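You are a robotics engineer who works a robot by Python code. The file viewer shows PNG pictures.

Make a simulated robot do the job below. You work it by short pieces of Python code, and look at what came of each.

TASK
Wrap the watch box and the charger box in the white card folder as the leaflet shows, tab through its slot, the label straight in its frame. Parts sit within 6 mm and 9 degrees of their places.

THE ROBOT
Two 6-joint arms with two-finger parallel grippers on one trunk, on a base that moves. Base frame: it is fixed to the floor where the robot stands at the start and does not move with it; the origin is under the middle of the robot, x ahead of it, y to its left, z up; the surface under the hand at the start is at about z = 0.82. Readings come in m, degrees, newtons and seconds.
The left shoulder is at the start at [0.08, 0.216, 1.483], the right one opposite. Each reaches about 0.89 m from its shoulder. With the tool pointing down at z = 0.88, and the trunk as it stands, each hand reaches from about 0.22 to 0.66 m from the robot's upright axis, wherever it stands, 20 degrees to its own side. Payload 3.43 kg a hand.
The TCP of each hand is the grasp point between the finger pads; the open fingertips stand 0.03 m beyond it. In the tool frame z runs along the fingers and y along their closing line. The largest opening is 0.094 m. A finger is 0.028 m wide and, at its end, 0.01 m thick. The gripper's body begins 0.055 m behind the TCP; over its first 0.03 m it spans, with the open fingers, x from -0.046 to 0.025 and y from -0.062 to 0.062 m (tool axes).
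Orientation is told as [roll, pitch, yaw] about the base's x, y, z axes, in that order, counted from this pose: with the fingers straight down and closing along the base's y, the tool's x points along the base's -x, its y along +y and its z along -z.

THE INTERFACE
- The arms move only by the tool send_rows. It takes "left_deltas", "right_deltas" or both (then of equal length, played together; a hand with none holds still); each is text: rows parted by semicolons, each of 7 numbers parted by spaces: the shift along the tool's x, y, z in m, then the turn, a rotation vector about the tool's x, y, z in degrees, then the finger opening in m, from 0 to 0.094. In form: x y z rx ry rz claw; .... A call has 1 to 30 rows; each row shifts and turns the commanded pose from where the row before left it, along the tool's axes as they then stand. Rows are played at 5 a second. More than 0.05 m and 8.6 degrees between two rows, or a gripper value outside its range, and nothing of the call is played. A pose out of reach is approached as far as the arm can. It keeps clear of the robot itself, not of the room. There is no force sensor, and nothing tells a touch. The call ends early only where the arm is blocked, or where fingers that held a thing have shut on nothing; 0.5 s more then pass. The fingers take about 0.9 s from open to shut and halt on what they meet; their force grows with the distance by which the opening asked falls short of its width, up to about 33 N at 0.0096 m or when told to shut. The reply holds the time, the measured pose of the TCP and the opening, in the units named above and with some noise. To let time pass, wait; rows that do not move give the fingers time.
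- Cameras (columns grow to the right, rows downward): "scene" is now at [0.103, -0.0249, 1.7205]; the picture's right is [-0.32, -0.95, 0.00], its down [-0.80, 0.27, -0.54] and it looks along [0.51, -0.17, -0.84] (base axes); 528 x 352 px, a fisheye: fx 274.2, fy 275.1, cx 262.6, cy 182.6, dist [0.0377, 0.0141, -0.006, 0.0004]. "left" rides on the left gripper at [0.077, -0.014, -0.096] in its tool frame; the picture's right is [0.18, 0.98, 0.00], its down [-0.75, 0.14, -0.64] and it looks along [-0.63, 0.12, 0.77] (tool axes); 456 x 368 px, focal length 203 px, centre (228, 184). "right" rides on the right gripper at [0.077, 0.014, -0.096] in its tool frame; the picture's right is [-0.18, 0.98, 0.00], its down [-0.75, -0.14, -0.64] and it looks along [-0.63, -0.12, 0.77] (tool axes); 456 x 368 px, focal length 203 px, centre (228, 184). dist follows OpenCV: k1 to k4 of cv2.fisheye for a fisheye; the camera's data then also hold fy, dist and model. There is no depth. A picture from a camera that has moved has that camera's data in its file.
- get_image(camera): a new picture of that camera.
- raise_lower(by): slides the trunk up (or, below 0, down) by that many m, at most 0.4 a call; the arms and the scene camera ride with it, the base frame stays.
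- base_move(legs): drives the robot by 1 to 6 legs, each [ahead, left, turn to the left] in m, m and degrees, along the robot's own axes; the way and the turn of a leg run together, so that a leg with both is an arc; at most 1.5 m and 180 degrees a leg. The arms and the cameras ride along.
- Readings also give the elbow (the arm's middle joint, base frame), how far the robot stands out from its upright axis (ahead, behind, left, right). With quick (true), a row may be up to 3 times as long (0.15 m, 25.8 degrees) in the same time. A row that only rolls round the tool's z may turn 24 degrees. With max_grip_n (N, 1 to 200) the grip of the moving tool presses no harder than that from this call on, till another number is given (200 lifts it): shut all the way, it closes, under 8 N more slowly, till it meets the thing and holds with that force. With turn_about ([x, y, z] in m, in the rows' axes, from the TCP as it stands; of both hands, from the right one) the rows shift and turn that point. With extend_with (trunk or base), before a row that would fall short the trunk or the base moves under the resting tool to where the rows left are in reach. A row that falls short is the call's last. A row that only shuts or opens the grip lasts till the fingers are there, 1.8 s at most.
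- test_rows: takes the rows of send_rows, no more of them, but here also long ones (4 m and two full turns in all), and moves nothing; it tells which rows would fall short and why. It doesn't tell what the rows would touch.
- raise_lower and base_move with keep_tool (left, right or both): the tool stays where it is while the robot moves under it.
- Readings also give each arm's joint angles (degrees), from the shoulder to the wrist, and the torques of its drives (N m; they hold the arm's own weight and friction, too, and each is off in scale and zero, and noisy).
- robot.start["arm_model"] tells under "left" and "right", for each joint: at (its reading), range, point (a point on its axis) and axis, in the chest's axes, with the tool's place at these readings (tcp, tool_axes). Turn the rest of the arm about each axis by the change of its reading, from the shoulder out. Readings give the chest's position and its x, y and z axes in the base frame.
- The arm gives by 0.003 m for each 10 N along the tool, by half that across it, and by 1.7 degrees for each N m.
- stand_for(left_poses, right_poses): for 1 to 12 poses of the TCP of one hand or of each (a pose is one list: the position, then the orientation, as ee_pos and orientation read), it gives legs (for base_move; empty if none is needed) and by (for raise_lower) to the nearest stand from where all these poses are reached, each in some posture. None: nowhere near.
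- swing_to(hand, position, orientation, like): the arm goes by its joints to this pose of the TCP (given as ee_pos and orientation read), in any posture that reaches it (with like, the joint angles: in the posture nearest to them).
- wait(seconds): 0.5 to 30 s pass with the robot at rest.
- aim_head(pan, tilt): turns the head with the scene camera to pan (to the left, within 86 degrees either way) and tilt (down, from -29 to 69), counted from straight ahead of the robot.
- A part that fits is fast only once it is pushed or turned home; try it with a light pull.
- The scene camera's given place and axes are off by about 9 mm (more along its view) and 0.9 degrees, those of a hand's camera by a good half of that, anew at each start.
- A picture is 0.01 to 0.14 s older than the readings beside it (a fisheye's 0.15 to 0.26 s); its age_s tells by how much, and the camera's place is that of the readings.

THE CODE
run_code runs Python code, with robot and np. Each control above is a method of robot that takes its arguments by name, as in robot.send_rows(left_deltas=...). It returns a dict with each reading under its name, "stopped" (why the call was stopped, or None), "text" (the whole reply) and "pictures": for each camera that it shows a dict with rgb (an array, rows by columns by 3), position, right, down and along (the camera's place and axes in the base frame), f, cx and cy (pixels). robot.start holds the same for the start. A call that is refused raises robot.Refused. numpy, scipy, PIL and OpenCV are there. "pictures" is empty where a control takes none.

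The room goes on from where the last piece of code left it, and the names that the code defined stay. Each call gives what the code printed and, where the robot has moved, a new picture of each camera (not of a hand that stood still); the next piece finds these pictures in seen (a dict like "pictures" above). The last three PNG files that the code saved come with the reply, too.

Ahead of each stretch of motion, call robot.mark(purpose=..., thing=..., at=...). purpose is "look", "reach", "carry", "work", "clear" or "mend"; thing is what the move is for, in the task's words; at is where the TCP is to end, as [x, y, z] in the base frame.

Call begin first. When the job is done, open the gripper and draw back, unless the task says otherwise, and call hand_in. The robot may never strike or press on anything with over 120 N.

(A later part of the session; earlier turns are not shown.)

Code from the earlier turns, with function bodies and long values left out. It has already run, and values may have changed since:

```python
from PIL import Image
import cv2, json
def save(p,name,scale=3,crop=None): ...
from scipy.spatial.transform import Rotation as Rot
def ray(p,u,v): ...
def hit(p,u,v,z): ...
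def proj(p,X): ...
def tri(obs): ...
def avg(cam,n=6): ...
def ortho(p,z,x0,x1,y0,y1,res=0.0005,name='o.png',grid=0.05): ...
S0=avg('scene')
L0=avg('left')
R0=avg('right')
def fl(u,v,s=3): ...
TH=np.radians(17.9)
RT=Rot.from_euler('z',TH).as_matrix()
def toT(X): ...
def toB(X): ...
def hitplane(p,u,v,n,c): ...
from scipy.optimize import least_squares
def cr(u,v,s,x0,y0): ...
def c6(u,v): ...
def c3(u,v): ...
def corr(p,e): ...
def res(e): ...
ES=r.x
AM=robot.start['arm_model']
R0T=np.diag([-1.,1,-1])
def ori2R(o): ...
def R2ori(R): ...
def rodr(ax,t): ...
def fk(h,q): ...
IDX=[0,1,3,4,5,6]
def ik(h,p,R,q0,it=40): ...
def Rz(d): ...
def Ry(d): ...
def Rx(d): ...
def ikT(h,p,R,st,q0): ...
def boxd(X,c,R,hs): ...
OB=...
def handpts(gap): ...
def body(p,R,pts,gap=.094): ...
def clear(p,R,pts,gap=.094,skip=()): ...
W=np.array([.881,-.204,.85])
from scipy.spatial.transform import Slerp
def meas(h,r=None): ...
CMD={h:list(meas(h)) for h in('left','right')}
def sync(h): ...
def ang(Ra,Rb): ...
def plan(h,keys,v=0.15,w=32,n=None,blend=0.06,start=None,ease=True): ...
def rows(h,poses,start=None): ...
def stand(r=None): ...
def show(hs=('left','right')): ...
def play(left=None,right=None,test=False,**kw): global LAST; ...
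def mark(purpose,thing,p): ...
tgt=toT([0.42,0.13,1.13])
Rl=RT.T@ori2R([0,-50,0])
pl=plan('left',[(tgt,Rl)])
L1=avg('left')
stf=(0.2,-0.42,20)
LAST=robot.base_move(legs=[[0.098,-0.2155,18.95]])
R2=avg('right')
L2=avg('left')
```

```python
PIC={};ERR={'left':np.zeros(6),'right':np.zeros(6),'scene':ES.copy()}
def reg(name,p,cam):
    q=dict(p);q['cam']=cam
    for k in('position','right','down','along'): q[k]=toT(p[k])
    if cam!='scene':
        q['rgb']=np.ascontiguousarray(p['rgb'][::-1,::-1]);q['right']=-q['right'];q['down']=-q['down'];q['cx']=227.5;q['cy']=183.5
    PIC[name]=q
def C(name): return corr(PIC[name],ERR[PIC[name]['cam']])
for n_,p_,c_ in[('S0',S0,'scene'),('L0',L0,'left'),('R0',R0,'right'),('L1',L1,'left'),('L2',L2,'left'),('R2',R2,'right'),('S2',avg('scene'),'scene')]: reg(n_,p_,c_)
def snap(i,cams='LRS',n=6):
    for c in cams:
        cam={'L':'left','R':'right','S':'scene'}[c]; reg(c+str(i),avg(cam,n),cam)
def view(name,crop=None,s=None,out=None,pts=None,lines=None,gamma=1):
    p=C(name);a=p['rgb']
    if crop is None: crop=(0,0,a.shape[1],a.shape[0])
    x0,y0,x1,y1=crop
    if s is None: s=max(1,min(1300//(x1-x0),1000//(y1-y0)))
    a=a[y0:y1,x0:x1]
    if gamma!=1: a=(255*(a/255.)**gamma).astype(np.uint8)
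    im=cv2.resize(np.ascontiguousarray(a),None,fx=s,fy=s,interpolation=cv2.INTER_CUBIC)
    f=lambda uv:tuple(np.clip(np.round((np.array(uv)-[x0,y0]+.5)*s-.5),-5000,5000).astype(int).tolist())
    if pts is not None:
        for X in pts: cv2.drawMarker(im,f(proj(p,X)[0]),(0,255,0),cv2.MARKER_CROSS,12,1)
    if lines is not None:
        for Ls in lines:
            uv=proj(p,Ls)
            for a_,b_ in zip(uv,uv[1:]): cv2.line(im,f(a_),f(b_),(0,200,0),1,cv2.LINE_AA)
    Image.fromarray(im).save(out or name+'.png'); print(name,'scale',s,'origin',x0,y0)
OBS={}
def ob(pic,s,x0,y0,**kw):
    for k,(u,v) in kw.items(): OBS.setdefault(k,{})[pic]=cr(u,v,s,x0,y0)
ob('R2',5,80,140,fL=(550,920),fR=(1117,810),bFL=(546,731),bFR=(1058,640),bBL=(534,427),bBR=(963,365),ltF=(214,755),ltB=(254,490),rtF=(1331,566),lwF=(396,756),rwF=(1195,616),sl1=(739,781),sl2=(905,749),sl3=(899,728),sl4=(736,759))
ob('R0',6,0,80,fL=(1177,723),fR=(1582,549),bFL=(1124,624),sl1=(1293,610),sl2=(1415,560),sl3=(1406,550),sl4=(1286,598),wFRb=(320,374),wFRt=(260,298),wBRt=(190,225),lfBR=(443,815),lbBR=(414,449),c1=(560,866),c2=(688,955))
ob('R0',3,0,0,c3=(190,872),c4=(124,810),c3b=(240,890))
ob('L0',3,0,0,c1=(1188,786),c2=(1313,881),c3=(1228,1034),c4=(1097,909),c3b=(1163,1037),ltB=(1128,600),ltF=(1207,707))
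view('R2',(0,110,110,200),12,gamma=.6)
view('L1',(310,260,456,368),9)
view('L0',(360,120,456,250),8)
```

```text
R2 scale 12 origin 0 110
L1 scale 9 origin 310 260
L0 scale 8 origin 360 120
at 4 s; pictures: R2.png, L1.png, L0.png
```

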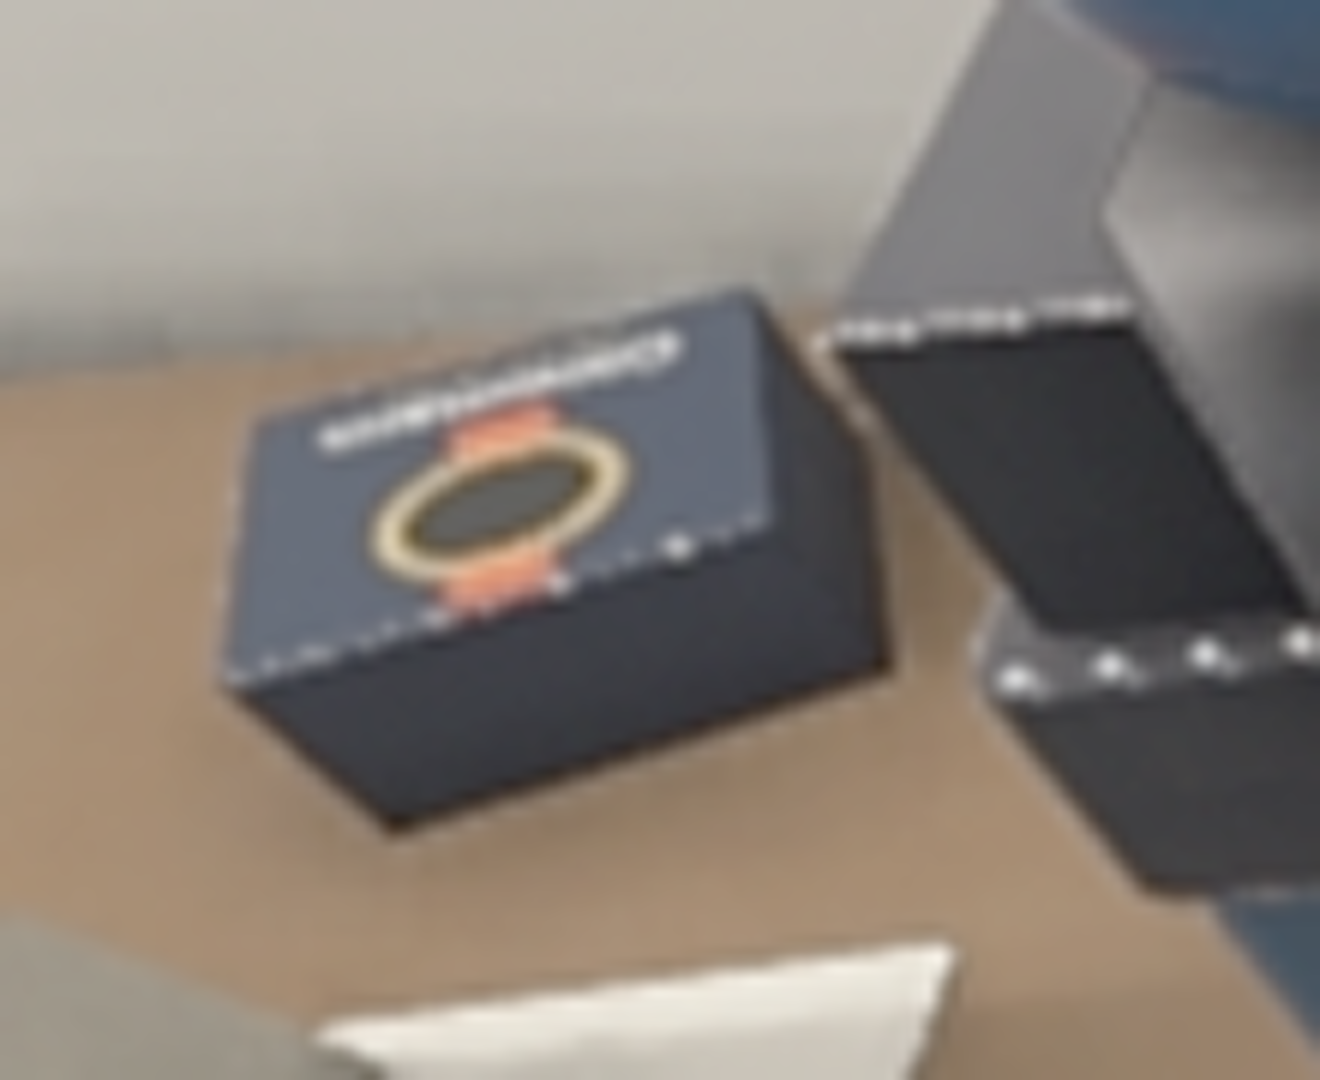

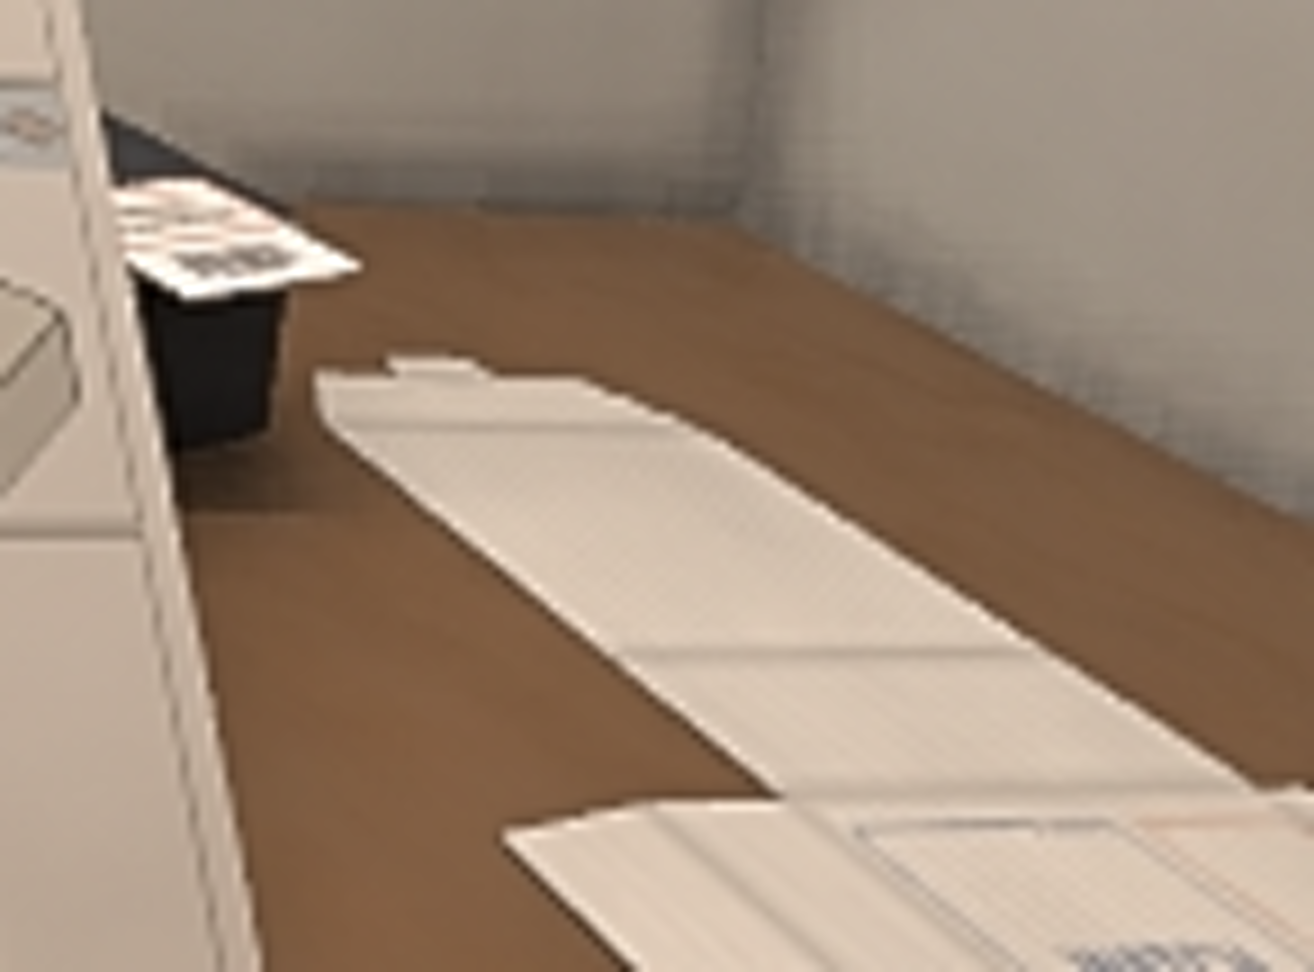

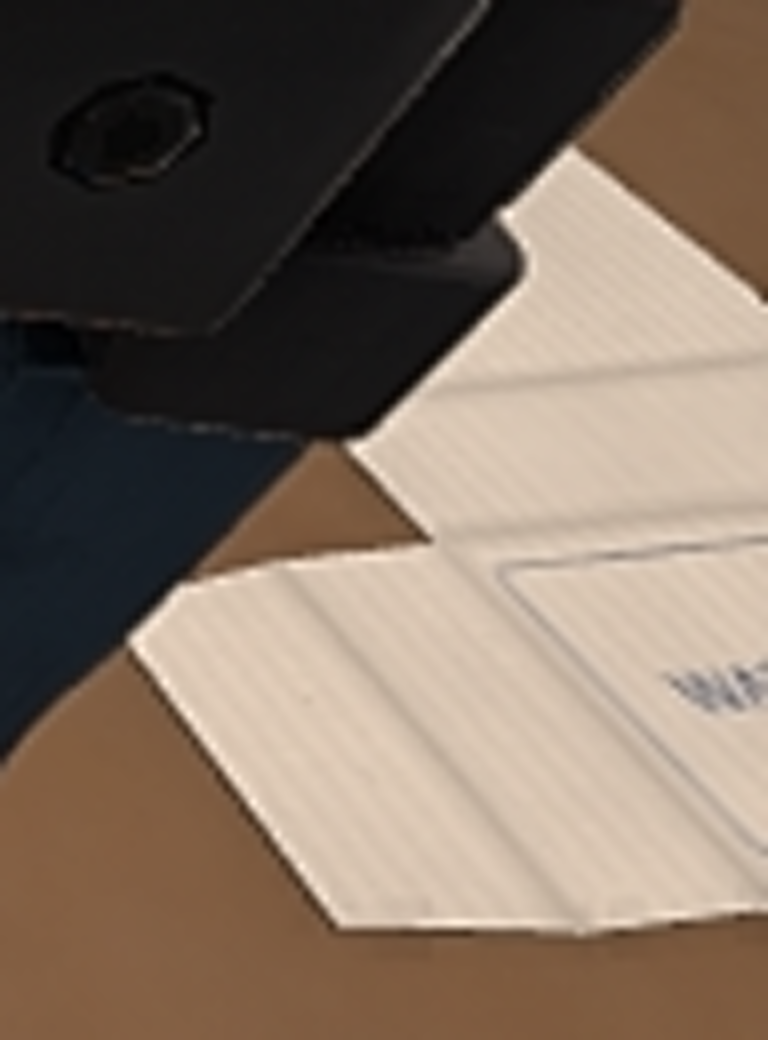

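```python
del OBS['ltB']['L0']
ob('L0',8,360,120,ltF=(338,930),lwF=(590,935),bBL=(434,543),oW_BL=(497,567))
ob('L1',9,310,260,ltB=(499,833),bBL=(784,798),bBR=(1255,791),oW_BL=(850,829),oW_BR=(1116,820),lbFL=(185,300),lbFR=(364,266),lbBRc=(200,177),tabL=(386,357),tabR=(468,357),tkL=(313,370),tkR=(583,377),lidL=(326,426),lidR=(700,428),bwL=(617,655),bwR=(1042,652))
ob('R2',5,80,140,oW_BL=(556,447),oW_BR=(797,411),oW_FL=(568,686),oW_FR=(844,636),oC_BL=(814,408),oC_BR=(951,389),oC_FL=(864,635),oC_FR=(1022,608),bwL=(531,316),bwR=(926,265))
ob('R2',12,0,110,wFRb=(895,668),wFRt=(772,525),wBRt=(752,283),wBLt=(250,418),wFLt=(218,690),wFLb=(392,838),lbBR=(958,940))
ob('S0',6,170,80,c1=(447,680),c2=(521,702),c3=(473,820),c4=(393,790),lfBR=(332,675),fL=(660,591),ltB=(418,522),ltF=(492,607),bBL=(524,455),bBR=(694,353),bFL=(612,545),lbFL=(306,382),lbFR=(388,312),lbBRc=(329,274),lbBL=(250,340),lidL=(402,322),lidR=(566,238),tkL=(404,293),tkR=(525,227),tabL=(440,262),tabR=(474,243),bwL=(485,412),bwR=(650,316),rtB=(796,305))
ob('L2',4,40,140,lbFL=(1395,804),lbBL=(1299,716),lbBRc=(1440,717))
PT={}
def bundle(extra=None,pr=True):
    names=[k for k in OBS if len(OBS[k])>1]
    X0=[tri([(C(n),*uv) for n,uv in OBS[k].items()])[0] for k in names]
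    pics=sorted({n for k in names for n in OBS[k]})
    def f(x):
        E={'left':x[:6],'right':x[6:12],'scene':x[12:18]};cs={n:corr(PIC[n],E[PIC[n]['cam']]) for n in pics}
        X=x[18:].reshape(-1,3);o=[]
        for n in pics:
            I=[i for i,k in enumerate(names) if n in OBS[k]]
            o.append(((proj(cs[n],X[I])-[OBS[names[i]][n] for i in I])/.45).ravel())
        o+=[x[0:3]/.003,x[3:6]/.006,x[6:9]/.003,x[9:12]/.006,x[12:15]/.007,x[15:18]/.011]
        if extra: o.append(extra(E,dict(zip(names,X))))
        return np.concatenate(o)
    r=least_squares(f,np.r_[ERR['left'],ERR['right'],ERR['scene'],np.ravel(X0)],loss='soft_l1',f_scale=2,x_scale=.01)
    ERR.update(left=r.x[:6],right=r.x[6:12],scene=r.x[12:18]);print(ERR)
    for k,X in zip(names,r.x[18:].reshape(-1,3)):
        PT[k]=X
        if pr: print(k,X,{n:round(float(np.linalg.norm(proj(C(n),X)[0]-uv)),1) for n,uv in OBS[k].items()})
bundle()
for k in('wBLt','wFLt','wFRt','wBRt'): print(k,hit(C('R2'),*OBS[k]['R2'],PT['wFRt'][2]))
```

```text
{'left': array([-0.007 , -0.0023, -0.0022, -0.0043,  0.0021, -0.003 ]), 'right': array([ 0.0013, -0.0012, -0.0068,  0.    , -0.0065,  0.0029]), 'scene': array([-0.0019,  0.0012, -0.0013,  0.0114,  0.0161,  0.0123])}
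fL [ 0.537  -0.4905  0.8137] {'R2': 0.2, 'R0': 0.0, 'S0': 0.6}
fR [ 0.5373 -0.6489  0.8145] {'R2': 0.2, 'R0': 0.4}
bFL [ 0.5838 -0.4908  0.8141] {'R2': 0.2, 'R0': 0.2, 'S0': 0.2}
bBL [ 0.6842 -0.4905  0.8152] {'R2': 0.1, 'L0': 0.1, 'L1': 0.3, 'S0': 0.4}
bBR [ 0.6848 -0.6496  0.8141] {'R2': 0.1, 'L1': 0.1, 'S0': 0.1}
ltF [ 0.5916 -0.3962  0.8154] {'R2': 0.4, 'L0': 0.6, 'S0': 0.4}
ltB [ 0.6757 -0.3955  0.8162] {'R2': 0.5, 'L1': 0.2, 'S0': 0.7}
lwF [ 0.5833 -0.4481  0.8152] {'R2': 0.2, 'L0': 0.2}
sl1 [ 0.5616 -0.5449  0.8142] {'R2': 0.1, 'R0': 0.1}
sl2 [ 0.5621 -0.5941  0.8139] {'R2': 0.0, 'R0': 0.0}
sl3 [ 0.5678 -0.5937  0.8141] {'R2': 0.0, 'R0': 0.0}
sl4 [ 0.5671 -0.545   0.815 ] {'R2': 0.1, 'R0': 0.1}
wFRb [ 0.881  -0.2411  0.8119] {'R0': 0.1, 'R2': 0.1}
wFRt [ 0.8763 -0.2437  0.8519] {'R0': 0.0, 'R2': 0.0}
wBRt [ 0.9523 -0.215   0.8519] {'R0': 0.1, 'R2': 0.2}
lfBR [ 0.6109 -0.2798  0.8169] {'R0': 0.1, 'S0': 0.3}
lbBR [ 0.8056 -0.2756  0.8143] {'R0': 0.3, 'R2': 0.3}
c1 [ 0.5433 -0.3245  0.8541] {'R0': 0.1, 'L0': 0.1, 'S0': 0.4}
c2 [ 0.5009 -0.3502  0.8547] {'R0': 0.1, 'L0': 0.1, 'S0': 0.8}
c3 [ 0.4594 -0.2812  0.8538] {'R0': 0.1, 'L0': 0.2, 'S0': 0.6}
c4 [ 0.5023 -0.2556  0.8544] {'R0': 0.3, 'L0': 0.3, 'S0': 0.1}
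c3b [ 0.4597 -0.2809  0.8159] {'R0': 0.2, 'L0': 0.2}
oW_BL [ 0.6741 -0.4983  0.8166] {'L0': 0.1, 'L1': 0.1, 'R2': 0.1}
oW_BR [ 0.6744 -0.5843  0.8166] {'L1': 0.1, 'R2': 0.1}
lbFL [ 0.7765 -0.3774  0.8865] {'L1': 0.4, 'S0': 0.4, 'L2': 0.3}
lbFR [ 0.7958 -0.4555  0.8896] {'L1': 0.1, 'S0': 0.2}
lbBRc [ 0.8526 -0.444   0.8912] {'L1': 1.1, 'S0': 0.3, 'L2': 0.8}
tabL [ 0.8806 -0.556   0.8125] {'L1': 0.0, 'S0': 0.1}
tabR [ 0.8782 -0.5886  0.815 ] {'L1': 0.1, 'S0': 0.2}
tkL [ 0.8681 -0.5135  0.8143] {'L1': 0.0, 'S0': 0.0}
tkR [ 0.8713 -0.6329  0.8127] {'L1': 0.0, 'S0': 0.0}
lidL [ 0.8449 -0.4983  0.8092] {'L1': 0.3, 'S0': 0.5}
lidR [ 0.8415 -0.6507  0.813 ] {'L1': 0.1, 'S0': 0.1}
bwL [ 0.7312 -0.4912  0.8167] {'L1': 0.1, 'R2': 0.1, 'S0': 0.2}
bwR [ 0.7342 -0.649   0.8135] {'L1': 0.4, 'R2': 0.4, 'S0': 0.1}
lbBL [ 0.8377 -0.3666  0.8846] {'S0': 0.2, 'L2': 0.1}
wBLt [ 0.9238 -0.1375  0.8519]
wFLt [ 0.8473 -0.167   0.8519]
wFRt [ 0.8762 -0.2438  0.8519]
wBRt [ 0.9528 -0.2147  0.8519]
at 4 s; pictures: none, as the robot has not moved
```

```python
def toolcam(h):
    p=PIC['L0' if h=='left' else 'R0']; s=1 if h=='left' else -1
    tp,tR,_=meas(h,robot.start)
    print(h,tR.T@(p['position']-tp),tR.T@p['right'],tR.T@p['down'],tR.T@p['along'])
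toolcam('left');toolcam('right')
for h,s,n in(('left',1,'L2'),('right',-1,'R0')):
    al=np.array([-.6304,s*.1175,.7673]);al/=np.linalg.norm(al); ri=-np.array([s*.1833,.9831,0]);ri-=al*(ri@al);ri/=np.linalg.norm(ri)
    q=dict(PIC[n]);q.update(position=np.array([.077,-s*.0143,-.0962]),along=al,right=ri,down=np.cross(al,ri));PIC['T'+h]=q
def fingerlines(g):
    o=[]
    for s in(1,-1):
        o.append([[.014,s*g/2,-.03],[.014,s*g/2,.03],[-.014,s*g/2,.03],[-.014,s*g/2,-.03]]);o.append([[.014,s*g/2,.03],[.014,s*(g/2+.01),.03]])
    return o
Esave={k:v.copy() for k,v in ERR.items()}
ERR['left']=np.zeros(6);ERR['right']=np.zeros(6)
view('Tleft',(70,60,456,270),4,lines=fingerlines(.094),gamma=.5)
view('Tright',(60,70,420,270),4,lines=fingerlines(.094),gamma=.5)
ERR.update(Esave)
```

```text
left [ 0.0776 -0.0138 -0.0971] [-0.1831 -0.9831  0.0036] [ 0.754  -0.138   0.6422] [-0.6308  0.1204  0.7665]
right [ 0.0761  0.0146 -0.0967] [ 0.1843 -0.9829  0.0016] [0.7545 0.1426 0.6407] [-0.6299 -0.1168  0.7679]
Tleft scale 4 origin 70 60
Tright scale 4 origin 60 70
at 4 s; pictures: Tleft.png, Tright.png
```

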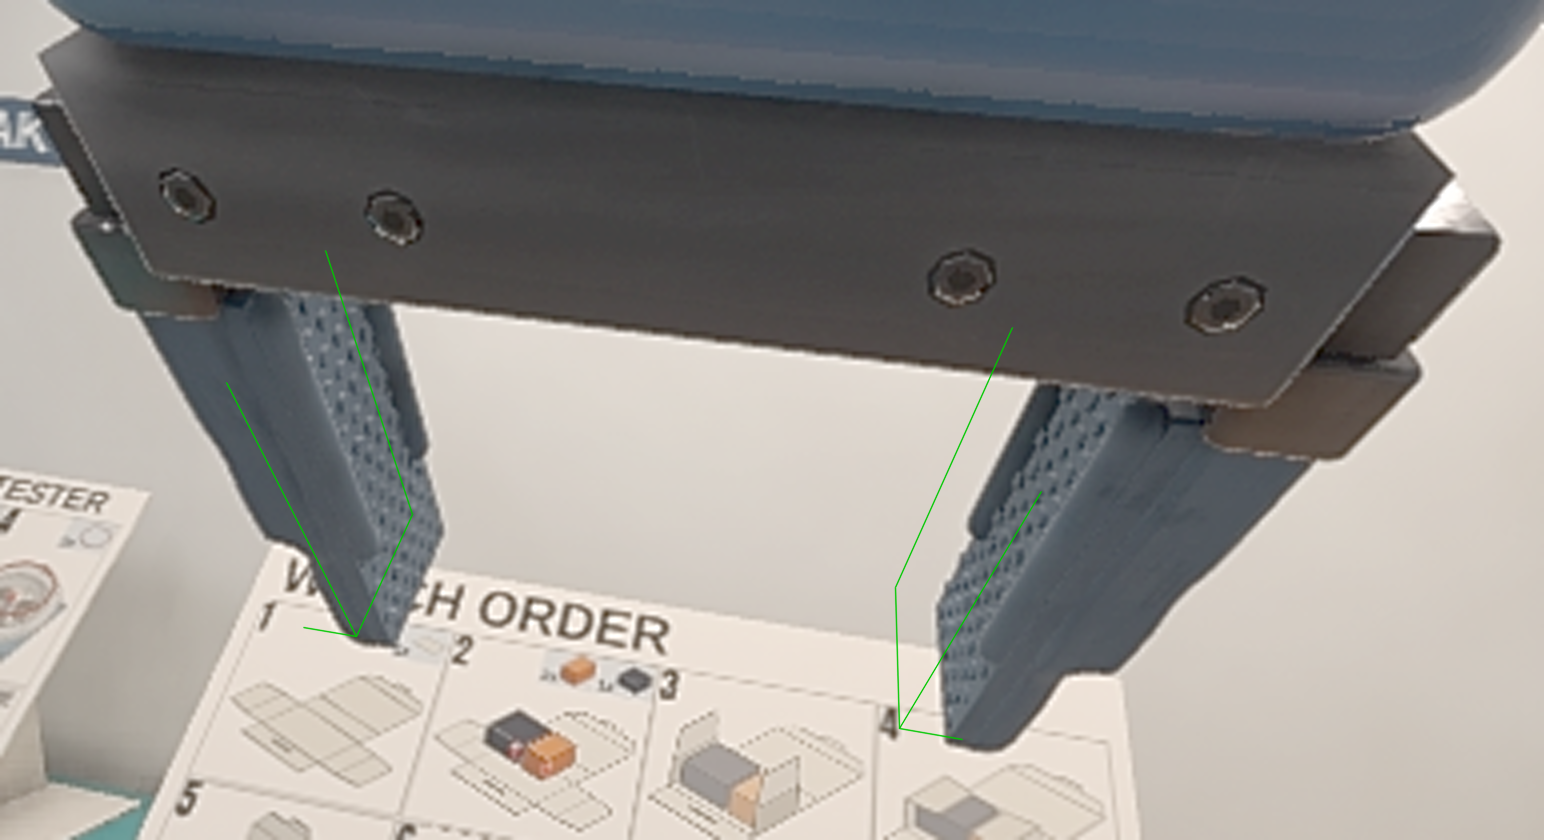

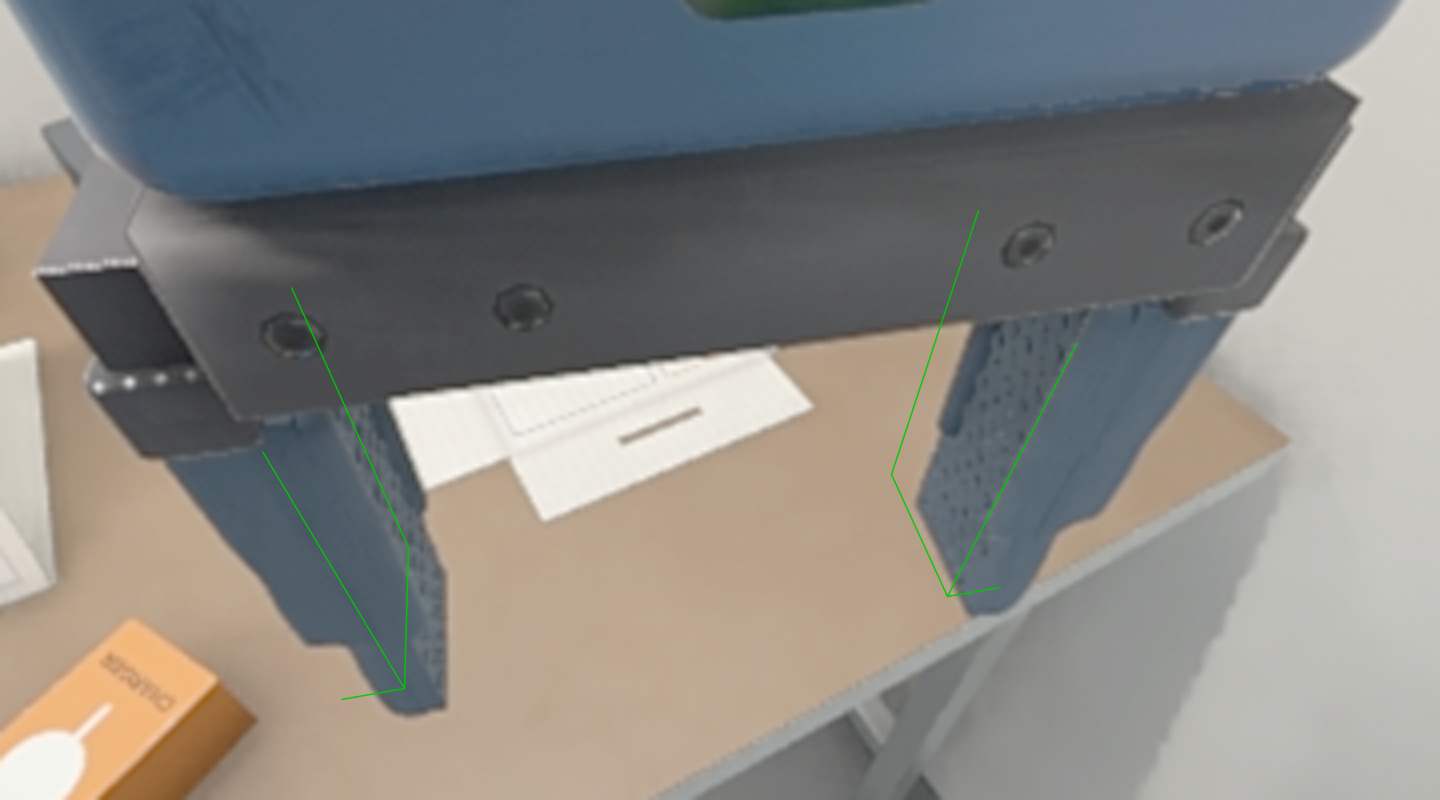

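```python
TF={'left':dict(tip=[cr(*p,4,70,60) for p in[(395,645),(444,530),(946,741),(937,602)]],sym=[cr(*p,4,70,60) for p in[(187,196),(1226,305),(394,217),(961,278),(150,272),(1270,406),(38,54),(1452,176)]]),
    'right':dict(tip=[cr(*p,4,60,70) for p in[(446,709),(446,574),(971,614),(917,503)]],sym=[cr(*p,4,60,70) for p in[(293,334),(1217,221),(524,307),(1029,245),(238,420),(1250,281),(128,234),(1361,101)]])}
def extra(E,X,pr=False):
    o=[];cs={h:corr(PIC['T'+h],E[h]) for h in TF};w=.0135
    for h in TF: o.append(((proj(cs[h],[[w,.047,.03],[-w,.047,.03],[w,-.047,.03],[-w,-.047,.03]])-TF[h]['tip'])/.7).ravel())
    M=np.array([1,-1,1])
    for i in range(4):
        A=np.zeros((3,3));b=np.zeros(3)
        for h in TF:
            for j in(0,1):
                o_,d=ray(cs[h],*TF[h]['sym'][2*i+j])
                if j: o_=o_*M;d=d*M
                Q=np.eye(3)-np.outer(d,d);A+=Q;b+=Q@o_
        Y=np.linalg.solve(A,b)
        if pr: print(Y)
        for h in TF: o.append(((proj(cs[h],[Y,Y*M])-TF[h]['sym'][2*i:2*i+2])/(.5 if i<2 else 1)).ravel())
    return np.concatenate(o)
bundle(extra)
print(extra(ERR,PT,True).round(1))
for k in('wBLt','wFLt','wFRt','wBRt'): print(k,hit(C('R2'),*OBS[k]['R2'],.854))
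```

```text
{'left': array([-0.0071, -0.0025,  0.0012, -0.0006,  0.0017, -0.0017]), 'right': array([-0.0037, -0.0067, -0.005 , -0.0098, -0.0121,  0.0013]), 'scene': array([-0.0037,  0.0003,  0.0034,  0.0114,  0.0127,  0.0142])}
fL [ 0.5397 -0.4848  0.8168] {'R2': 0.1, 'R0': 0.0, 'S0': 0.7}
fR [ 0.541  -0.6427  0.8161] {'R2': 0.0, 'R0': 0.0}
bFL [ 0.5863 -0.4849  0.8168] {'R2': 0.2, 'R0': 0.3, 'S0': 0.1}
bBL [ 0.685  -0.4845  0.8191] {'R2': 0.2, 'L0': 0.7, 'L1': 0.8, 'S0': 0.4}
bBR [ 0.6854 -0.6413  0.8193] {'R2': 0.2, 'L1': 0.1, 'S0': 0.2}
ltF [ 0.5933 -0.391   0.819 ] {'R2': 0.6, 'L0': 0.9, 'S0': 0.4}
ltB [ 0.6763 -0.3906  0.8211] {'R2': 0.6, 'L1': 0.3, 'S0': 0.7}
lwF [ 0.5853 -0.4426  0.8183] {'R2': 0.4, 'L0': 0.5}
sl1 [ 0.5646 -0.5389  0.8164] {'R2': 0.2, 'R0': 0.3}
sl2 [ 0.5655 -0.5879  0.8155] {'R2': 0.1, 'R0': 0.2}
sl3 [ 0.5712 -0.5875  0.8156] {'R2': 0.2, 'R0': 0.3}
sl4 [ 0.5702 -0.5389  0.817 ] {'R2': 0.2, 'R0': 0.2}
wFRb [ 0.88   -0.2358  0.8143] {'R0': 0.1, 'R2': 0.1}
wFRt [ 0.8755 -0.2387  0.8541] {'R0': 0.0, 'R2': 0.0}
wBRt [ 0.9508 -0.2099  0.8536] {'R0': 0.1, 'R2': 0.1}
lfBR [ 0.6124 -0.2755  0.8208] {'R0': 0.2, 'S0': 0.4}
lbBR [ 0.8054 -0.2703  0.8169] {'R0': 0.3, 'R2': 0.3}
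c1 [ 0.5455 -0.3202  0.8574] {'R0': 0.3, 'L0': 0.4, 'S0': 0.4}
c2 [ 0.504  -0.3457  0.8574] {'R0': 0.3, 'L0': 0.5, 'S0': 0.8}
c3 [ 0.4631 -0.2772  0.8571] {'R0': 0.1, 'L0': 0.2, 'S0': 0.8}
c4 [ 0.5051 -0.2519  0.8583] {'R0': 0.2, 'L0': 0.2, 'S0': 0.2}
c3b [ 0.4633 -0.2768  0.8197] {'R0': 0.0, 'L0': 0.0}
oW_BL [ 0.675  -0.4922  0.8206] {'L0': 0.6, 'L1': 0.3, 'R2': 0.2}
oW_BR [ 0.6753 -0.5772  0.8215] {'L1': 0.1, 'R2': 0.1}
lbFL [ 0.7758 -0.3726  0.8909] {'L1': 0.5, 'S0': 0.5, 'L2': 0.4}
lbFR [ 0.7948 -0.4496  0.8943] {'L1': 0.1, 'S0': 0.2}
lbBRc [ 0.8513 -0.4385  0.8956] {'L1': 0.9, 'S0': 0.2, 'L2': 0.7}
tabL [ 0.8784 -0.5484  0.8187] {'L1': 0.0, 'S0': 0.1}
tabR [ 0.8761 -0.5806  0.8211] {'L1': 0.1, 'S0': 0.1}
tkL [ 0.866  -0.5064  0.8204] {'L1': 0.0, 'S0': 0.0}
tkR [ 0.8693 -0.6243  0.8188] {'L1': 0.0, 'S0': 0.1}
lidL [ 0.8431 -0.4914  0.8153] {'L1': 0.3, 'S0': 0.6}
lidR [ 0.8399 -0.642   0.8189] {'L1': 0.1, 'S0': 0.2}
bwL [ 0.7311 -0.485   0.8217] {'L1': 0.1, 'R2': 0.1, 'S0': 0.3}
bwR [ 0.7337 -0.6402  0.8191] {'L1': 0.5, 'R2': 0.5, 'S0': 0.1}
lbBL [ 0.8372 -0.3622  0.8886] {'S0': 0.0, 'L2': 0.0}
[ 0.0246  0.0378 -0.0633]
[ 0.025   0.0205 -0.0636]
[ 0.0249  0.0448 -0.0558]
[ 0.0243  0.0447 -0.073 ]
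[-0.4  0.9  0.1 -0.8 -1.   0.6 -0.9  0.4  0.4 -0.7  0.2 -0.4 -1.3  1.1 -1.1 -1.1  0.1 -0.9 -0.2  0.8  0.1  0.4  0.1 -0.2  0.4 -0.   0.5  0.2  0.2  0.1  0.1
 -0.1 -0.8 -0.5  0.2 -0.1  0.1 -0.4 -0.8  0.9  0.4 -0.1 -0.4  0.6 -0.  -0.   0.5 -0.4]
wBLt [ 0.9225 -0.1328  0.854 ]
wFLt [ 0.8473 -0.1617  0.854 ]
wFRt [ 0.8757 -0.2386  0.854 ]
wBRt [ 0.9507 -0.21    0.854 ]
at 4 s; pictures: none, as the robot has not moved
```

```python
print('topL',tri([(C('S0'),*c3(247,556)),(C('L1'),*cr(336,222,4,40,140))]))
print('topR',tri([(C('S0'),*c6(140,248)),(C('L2'),*cr(1240,353,4,40,140))]))
view('L2',(335,280,456,368),10,gamma=.5)
view('S2',(190,115,330,235),8,gamma=.6)
view('R2',(0,130,220,300),5,gamma=.7)
```

```text
topL (array([0.7645, 0.1466, 1.0824]), [array([-0.4,  0.4]), array([1. , 0.1])])
topR (array([ 0.7629, -0.2749,  1.0857]), [array([-0.5,  0. ]), array([1.1, 0.3])])
L2 scale 10 origin 335 280
S2 scale 8 origin 190 115
R2 scale 5 origin 0 130
at 4 s; pictures: L2.png, S2.png, R2.png
```

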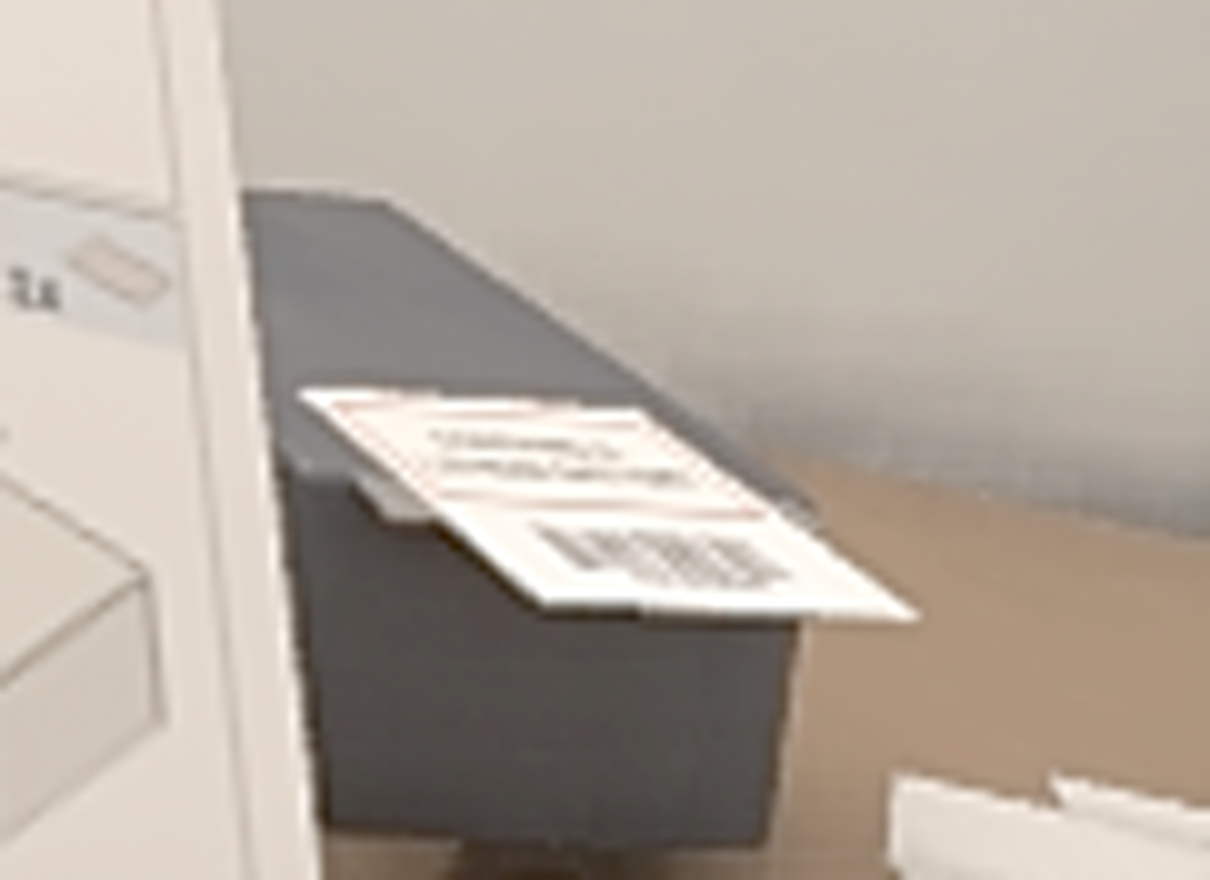

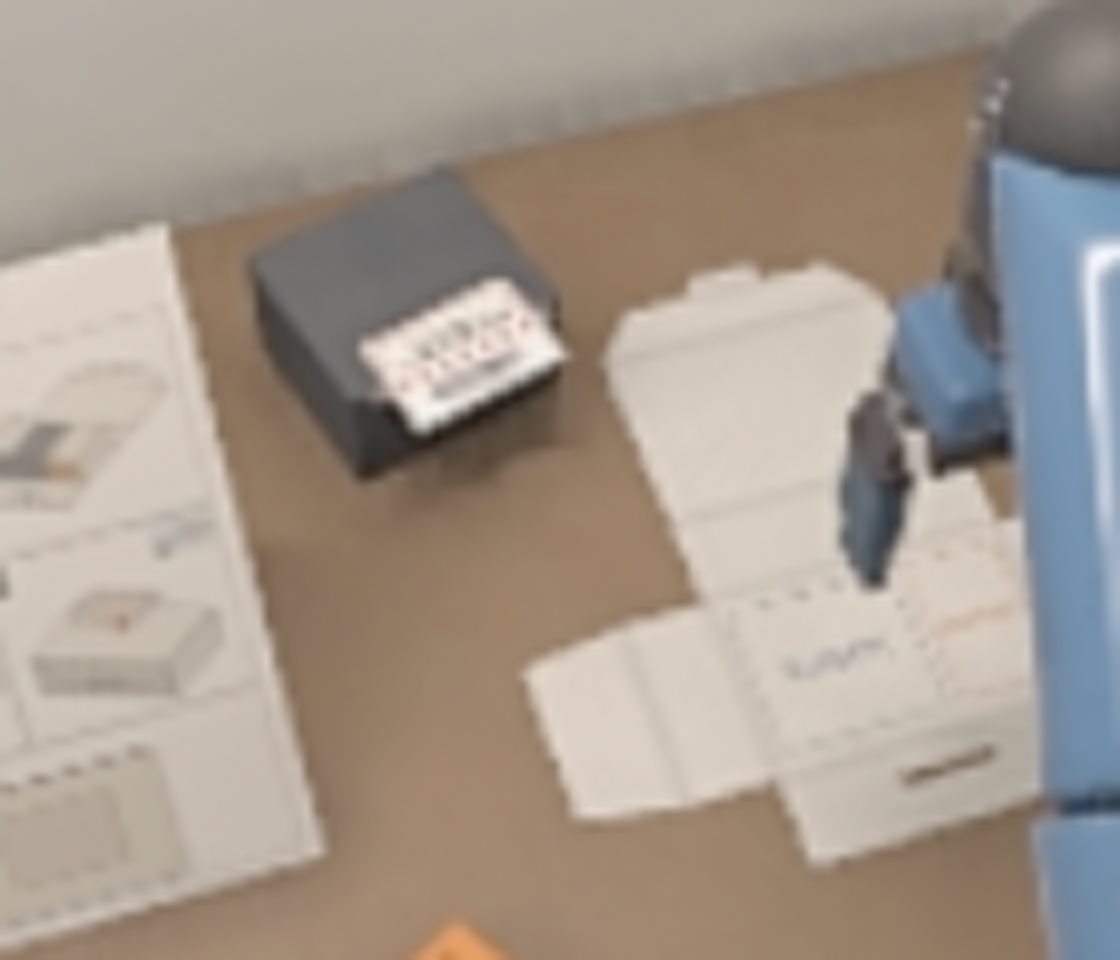

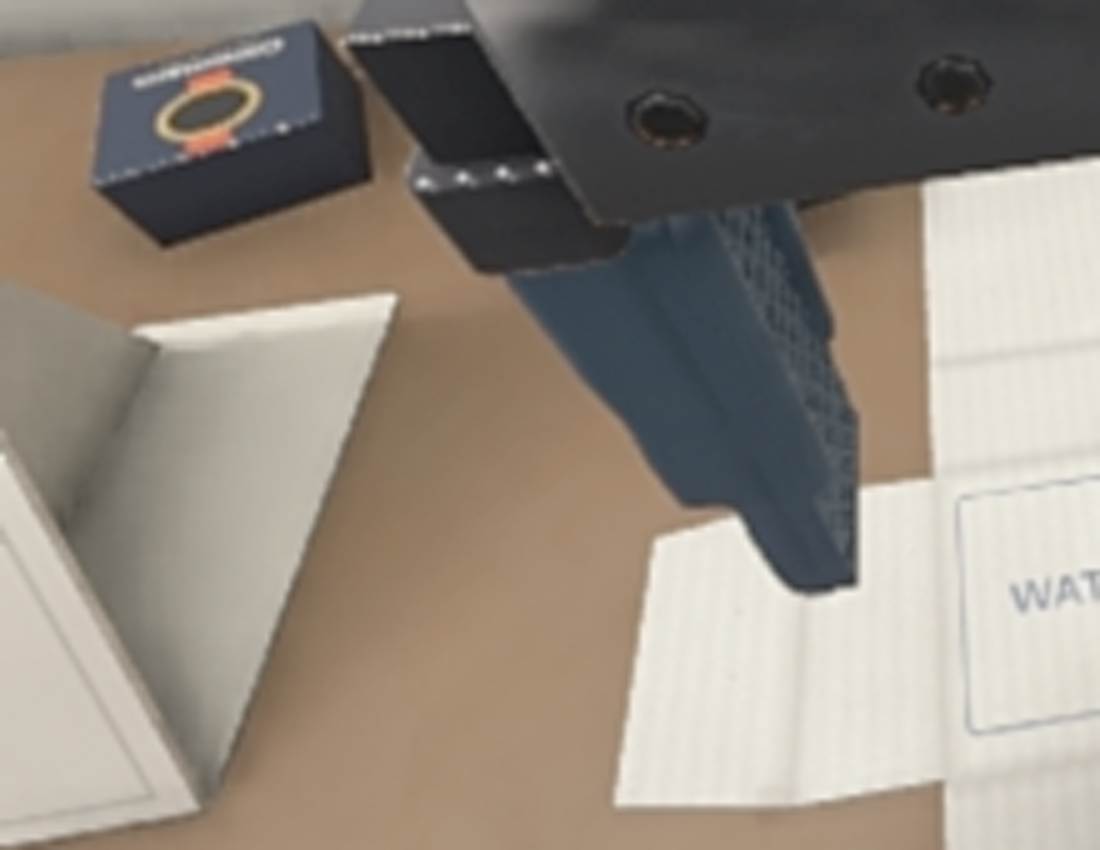

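```python
print('sign',tri([(C('S0'),*c3(306,129)),(C('S2'),133.5,39)]),tri([(C('S0'),*c3(289,81)),(C('S2'),128.5,21.5)]))
def vline(obs):
    A=[];b=[]
    for p,u,v in obs:
        o,d=ray(p,u,v);n=np.array([-d[1],d[0]]);n/=np.linalg.norm(n);A.append(n);b.append(n@o[:2])
    return np.linalg.lstsq(np.array(A),np.array(b),rcond=None)[0]
print('corner',vline([(C('L1'),*cr(760,50,9,310,260)),(C('S0'),*c3(843,120))]))
print('table corner',hit(C('L1'),*cr(730,220,9,310,260),.817),hit(C('S0'),*c6(642,48),.817),hit(C('R2'),*cr(0,385,12,0,110),.817))
print('front edge',hit(C('R0'),*cr(1146,541,3,0,0),.817),hit(C('R0'),*cr(150,1100,3,0,0),.817))
bl=[hit(C('S2'),*cr(*uv,8,190,115),.887) for uv in[(352,402),(248,262),(448,163),(562,293)]];print(bl,hit(C('S2'),*cr(362,480,8,190,115),.817))
OB['leaflet']=(np.array([.690,-.064,.951]),Ry(-60.5),np.array([.155,.213,.005]))
OB['lbase']=(np.array([.71,-.064,.82]),np.eye(3),np.array([.097,.21,.003]))
OB['gusset']=(np.array([.74,-.17,.92]),np.eye(3),np.array([.052,.004,.11]))
OB['block']=(np.r_[np.mean(bl,0)[:2],.854],Rz(13),np.array([.056,.053,.038]))
OB['label']=(np.array([.815,-.406,.891]),Rz(13),np.array([.031,.04,.003]))
OB['table']=(np.array([.695,0,.767]),np.eye(3),np.array([.30,.85,.05]))
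W=np.array([.899,-.186,.853])
for st_ in [(.2,-.42,20),(.2,-.42,28),(.2,-.42,35),(.2,-.45,35),(.22,-.42,28)]:
  for tilt in(18,25,32):
   for side in(90,-90):
    best=None
    for cz in np.arange(1.5,1.09,-.02):
        R=Rz(20.7)@Rx(tilt)@Rz(side)@R0T
        q,e,m,pts=ikT('right',W,R,st_+(cz,),[0,50,0,40,0,-90,-side])
        if e<1e-3 and q[3]>20 and m>2:
            best=(round(float(cz),2),q.round(0),clear(W,R,pts,skip=('lbase','rwall')));break
    print(st_,tilt,side,best)
```

```text
sign (array([ 0.9844, -0.1161,  1.3743]), [array([-0.2, -0.4]), array([0.2, 0.4])]) (array([ 0.9828, -0.1172,  1.432 ]), [array([-0.3, -0.6]), array([0.2, 0.6])])
corner [ 1.0397 -0.9016]
table corner [ 1.0011 -0.8489  0.817 ] [ 0.9954 -0.8503  0.817 ] [ 0.9966 -0.0236  0.817 ]
front edge [ 0.4025 -0.8419  0.817 ] [ 0.3999 -0.2391  0.817 ]
[array([ 0.8051, -0.3417,  0.887 ]), array([ 0.9076, -0.3145,  0.887 ]), array([ 0.9402, -0.4293,  0.887 ]), array([ 0.8374, -0.4579,  0.887 ])] [ 0.8092 -0.3421  0.817 ]
(0.2, -0.42, 20) 18 90 (1.16, array([-11.,  69.,   0.,  24.,  18., -90., -79.]), {'leaflet': 0.024, 'block': 0.021, 'table': 0.003, 'back': 0.02, 'gusset': 0.041, 'label': 0.098})
(0.2, -0.42, 20) 18 -90 (1.16, array([-11.,  69.,   0.,  24.,  18., -90., 101.]), {'leaflet': 0.024, 'block': 0.064, 'table': 0.003, 'back': 0.014, 'gusset': 0.047, 'label': 0.095})
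(0.2, -0.42, 20) 25 90 (1.18, array([ -9.,  68.,   0.,  21.,  25., -86., -82.]), {'leaflet': 0.04, 'block': 0.01, 'table': 0.003, 'back': 0.015, 'gusset': 0.045, 'label': 0.093})
(0.2, -0.42, 20) 25 -90 (1.18, array([ -9.,  68.,   0.,  21.,  25., -86.,  98.]), {'leaflet': 0.04, 'block': 0.054, 'table': 0.003, 'back': 0.01, 'gusset': 0.045, 'label': 0.087})
(0.2, -0.42, 20) 32 90 (1.18, array([ -8.,  67.,   0.,  22.,  32., -85., -85.]), {'leaflet': 0.059, 'block': 0.004, 'table': 0.003, 'back': 0.012, 'gusset': 0.044, 'label': 0.09})
(0.2, -0.42, 20) 32 -90 (1.18, array([ -8.,  67.,   0.,  22.,  32., -85.,  95.]), {'leaflet': 0.059, 'block': 0.045, 'table': 0.003, 'back': 0.007, 'gusset': 0.044, 'label': 0.079})
(0.2, -0.42, 28) 18 90 (1.28, array([ -3.,  59.,   0.,  24.,  18., -80., -83.]), {'leaflet': 0.015, 'block': 0.021, 'table': 0.003, 'back': 0.02, 'gusset': 0.041, 'label': 0.098})
(0.2, -0.42, 28) 18 -90 (1.28, array([ -3.,  59.,   0.,  24.,  18., -80.,  97.]), {'leaflet': 0.015, 'block': 0.064, 'table': 0.003, 'back': 0.014, 'gusset': 0.047, 'label': 0.095})
(0.2, -0.42, 28) 25 90 (1.28, array([ -1.,  58.,   0.,  24.,  25., -79., -86.]), {'leaflet': 0.034, 'block': 0.01, 'table': 0.003, 'back': 0.015, 'gusset': 0.045, 'label': 0.093})
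(0.2, -0.42, 28) 25 -90 (1.28, array([ -1.,  58.,   0.,  24.,  25., -79.,  94.]), {'leaflet': 0.034, 'block': 0.054, 'table': 0.003, 'back': 0.01, 'gusset': 0.045, 'label': 0.087})
(0.2, -0.42, 28) 32 90 (1.28, array([  1.,  59.,   0.,  20.,  33., -78., -91.]), {'leaflet': 0.051, 'block': 0.004, 'table': 0.003, 'back': 0.012, 'gusset': 0.044, 'label': 0.09})
(0.2, -0.42, 28) 32 -90 (1.28, array([  1.,  59.,   0.,  20.,  33., -78.,  89.]), {'leaflet': 0.051, 'block': 0.045, 'table': 0.003, 'back': 0.007, 'gusset': 0.044, 'label': 0.079})
(0.2, -0.42, 35) 18 90 (1.34, array([  5.,  53.,   0.,  25.,  18., -76., -85.]), {'leaflet': 0.01, 'block': 0.021, 'table': 0.003, 'back': 0.02, 'gusset': 0.041, 'label': 0.098})
(0.2, -0.42, 35) 18 -90 (1.34, array([  5.,  53.,   0.,  25.,  18., -76.,  95.]), {'leaflet': 0.01, 'block': 0.064, 'table': 0.003, 'back': 0.014, 'gusset': 0.047, 'label': 0.095})
(0.2, -0.42, 35) 25 90 (1.34, array([  7.,  53.,   0.,  23.,  26., -74., -90.]), {'leaflet': 0.028, 'block': 0.01, 'table': 0.003, 'back': 0.015, 'gusset': 0.045, 'label': 0.093})
(0.2, -0.42, 35) 25 -90 (1.34, array([  7.,  53.,   0.,  23.,  26., -75.,  90.]), {'leaflet': 0.028, 'block': 0.054, 'table': 0.003, 'back': 0.01, 'gusset': 0.045, 'label': 0.087})
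(0.2, -0.42, 35) 32 90 (1.32, array([  9.,  50.,   0.,  31.,  32., -79., -91.]), {'leaflet': 0.049, 'block': 0.004, 'table': 0.003, 'back': 0.012, 'gusset': 0.044, 'label': 0.09})
(0.2, -0.42, 35) 32 -90 (1.32, array([  9.,  50.,   0.,  31.,  32., -79.,  89.]), {'leaflet': 0.049, 'block': 0.045, 'table': 0.003, 'back': 0.007, 'gusset': 0.044, 'label': 0.079})
(0.2, -0.45, 35) 18 90 (1.3, array([  3.,  55.,   0.,  28.,  18., -80., -81.]), {'leaflet': 0.019, 'block': 0.021, 'table': 0.003, 'back': 0.02, 'gusset': 0.041, 'label': 0.098})
(0.2, -0.45, 35) 18 -90 (1.3, array([  3.,  55.,   0.,  28.,  18., -80.,  99.]), {'leaflet': 0.019, 'block': 0.064, 'table': 0.003, 'back': 0.014, 'gusset': 0.047, 'label': 0.095})
(0.2, -0.45, 35) 25 90 (1.3, array([  5.,  54.,   0.,  28.,  25., -79., -85.]), {'leaflet': 0.038, 'block': 0.01, 'table': 0.003, 'back': 0.015, 'gusset': 0.045, 'label': 0.093})
(0.2, -0.45, 35) 25 -90 (1.3, array([  5.,  54.,   0.,  28.,  25., -79.,  95.]), {'leaflet': 0.038, 'block': 0.054, 'table': 0.003, 'back': 0.01, 'gusset': 0.045, 'label': 0.087})
(0.2, -0.45, 35) 32 90 (1.3, array([  7.,  54.,   0.,  26.,  33., -78., -89.]), {'leaflet': 0.055, 'block': 0.004, 'table': 0.003, 'back': 0.012, 'gusset': 0.044, 'label': 0.09})
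(0.2, -0.45, 35) 32 -90 (1.3, array([  7.,  54.,   0.,  26.,  33., -78.,  91.]), {'leaflet': 0.055, 'block': 0.045, 'table': 0.003, 'back': 0.007, 'gusset': 0.044, 'label': 0.079})
(0.22, -0.42, 28) 18 90 (1.32, array([ -4.,  55.,   0.,  25.,  18., -77., -83.]), {'leaflet': 0.016, 'block': 0.021, 'table': 0.003, 'back': 0.02, 'gusset': 0.041, 'label': 0.098})
(0.22, -0.42, 28) 18 -90 (1.32, array([ -4.,  55.,   0.,  25.,  18., -77.,  97.]), {'leaflet': 0.016, 'block': 0.064, 'table': 0.003, 'back': 0.014, 'gusset': 0.047, 'label': 0.095})
(0.22, -0.42, 28) 25 90 (1.32, array([ -2.,  54.,   0.,  25.,  25., -76., -87.]), {'leaflet': 0.034, 'block': 0.01, 'table': 0.003, 'back': 0.015, 'gusset': 0.045, 'label': 0.093})
(0.22, -0.42, 28) 25 -90 (1.32, array([ -2.,  54.,   0.,  25.,  25., -76.,  93.]), {'leaflet': 0.034, 'block': 0.054, 'table': 0.003, 'back': 0.01, 'gusset': 0.045, 'label': 0.087})
(0.22, -0.42, 28) 32 90 (1.32, array([  0.,  55.,   0.,  21.,  33., -74., -92.]), {'leaflet': 0.051, 'block': 0.004, 'table': 0.003, 'back': 0.012, 'gusset': 0.044, 'label': 0.09})
(0.22, -0.42, 28) 32 -90 (1.32, array([  0.,  55.,   0.,  21.,  33., -74.,  88.]), {'leaflet': 0.051, 'block': 0.045, 'table': 0.003, 'back': 0.007, 'gusset': 0.044, 'label': 0.079})
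at 4 s; pictures: none, as the robot has not moved
```

```python
OB['back']=(np.array([1.12,0,1]),np.eye(3),np.array([.1,2,1]))
OB['sign']=(np.array([1.0,-.25,1.40]),np.eye(3),np.array([.02,.15,.035]))
def legto(a,b,hd):
    x,y,h0=LAST['robot x, y, heading']; c=toT([x,y,0]); h0-=np.degrees(TH); t=hd-h0
    v=Rz(-h0-t/2)@(np.array([a,b,0])-c)/np.sinc(np.radians(t)/2/np.pi)
    return [float(v[0]),float(v[1]),float(t)]
def drive(a,b,hd,**kw):
    global LAST
    LAST=robot.base_move(legs=[legto(a,b,hd)],**kw)
    for h in CMD: sync(h)
    show(); print(LAST['stands out'])
def lift(by,**kw):
    global LAST
    LAST=robot.raise_lower(by=float(by),**kw)
    for h in CMD: sync(h)
    show()
def check(h,poses,st=None,skip=(),q0=None,full=False):
    st=st or stand(); q=q0 if q0 is not None else LAST[h+'_joint angles']; mn={};mm=999;me=0;dq=0
    for p,R,g in poses:
        q2,e,m,pts=ikT(h,p,R,st,q); dq=max(dq,np.abs(q2-q).max()); q=q2; mm=min(mm,m);me=max(me,e)
        c=clear(p,R,pts,g,skip)
        if full: print(p.round(3),q.round(0),round(e,4),{k:v for k,v in c.items() if v<.05})
        for k in c: mn[k]=min(mn.get(k,9),c[k])
    print(h,'end q',q.round(0),'margin',round(mm,1),'ikerr',round(me,4),'dq',round(dq),{k:v for k,v in mn.items() if v<.08}); return q
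RW=Rz(20.7)@Rx(27)@Rz(-90)@R0T
st1=(.19,-.43,30,1.482)
p0=np.array([.19,-.43,0])+Rz(30)@[.504,-.337,1.037]
pl=plan('right',[(W+[0,0,.27],RW)],start=(p0,Rz(30)@R0T,.094))
q=check('right',pl,st1)
check('right',[(W+[0,0,z],RW,.094) for z in(.07,.03,0)],st1[:3]+(1.282,),q0=q)
mark('reach','watch box',p0)
drive(.19,-.43,30)
snap(3)
view('R3',s=3);view('L3',s=3)
```

```text
right end q [  2.  56.   0.  39.  27. -92.  99.] margin -1.9 ikerr 0.0 dq 8 {'leaflet': 0.048, 'back': 0.029, 'sign': 0.031}
right end q [  2.  63.   0.  13.  28. -74.  90.] margin 11.3 ikerr 0.0057 dq 15 {'leaflet': 0.036, 'lbase': 0.031, 'block': 0.051, 'table': 0.003, 'back': 0.029, 'gusset': 0.045}
left T [ 0.4836 -0.1101  1.1317] [ -0.1 -50.1  30.4] gap 0.094 err mm [0. 0. 0.] deg 0.0 q [-25.0, -19.8, 0.0, 141.4, -19.6, -75.2, 21.7] tau [1.32, 2.8, 0.9, 7.1, -0.15, 1.04, -0.07]
right T [ 0.7934 -0.4694  1.0374] [-0.2  0.  30.5] gap 0.0938 err mm [0. 0. 0.] deg 0.0 q [15.9, 16.3, 0.0, 97.7, 0.0, -114.0, -15.9] tau [-0.16, 13.41, 0.0, 6.55, -0.11, 0.19, -0.07]
stand [ 0.188 -0.434 30.485  1.482] t 6.5 stopped None
[0.553, 0.365, 0.333, 0.396]
R3 scale 3 origin 0 0
L3 scale 3 origin 0 0
at 7 s; pictures: scene, right, left, R3.png, L3.png
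```

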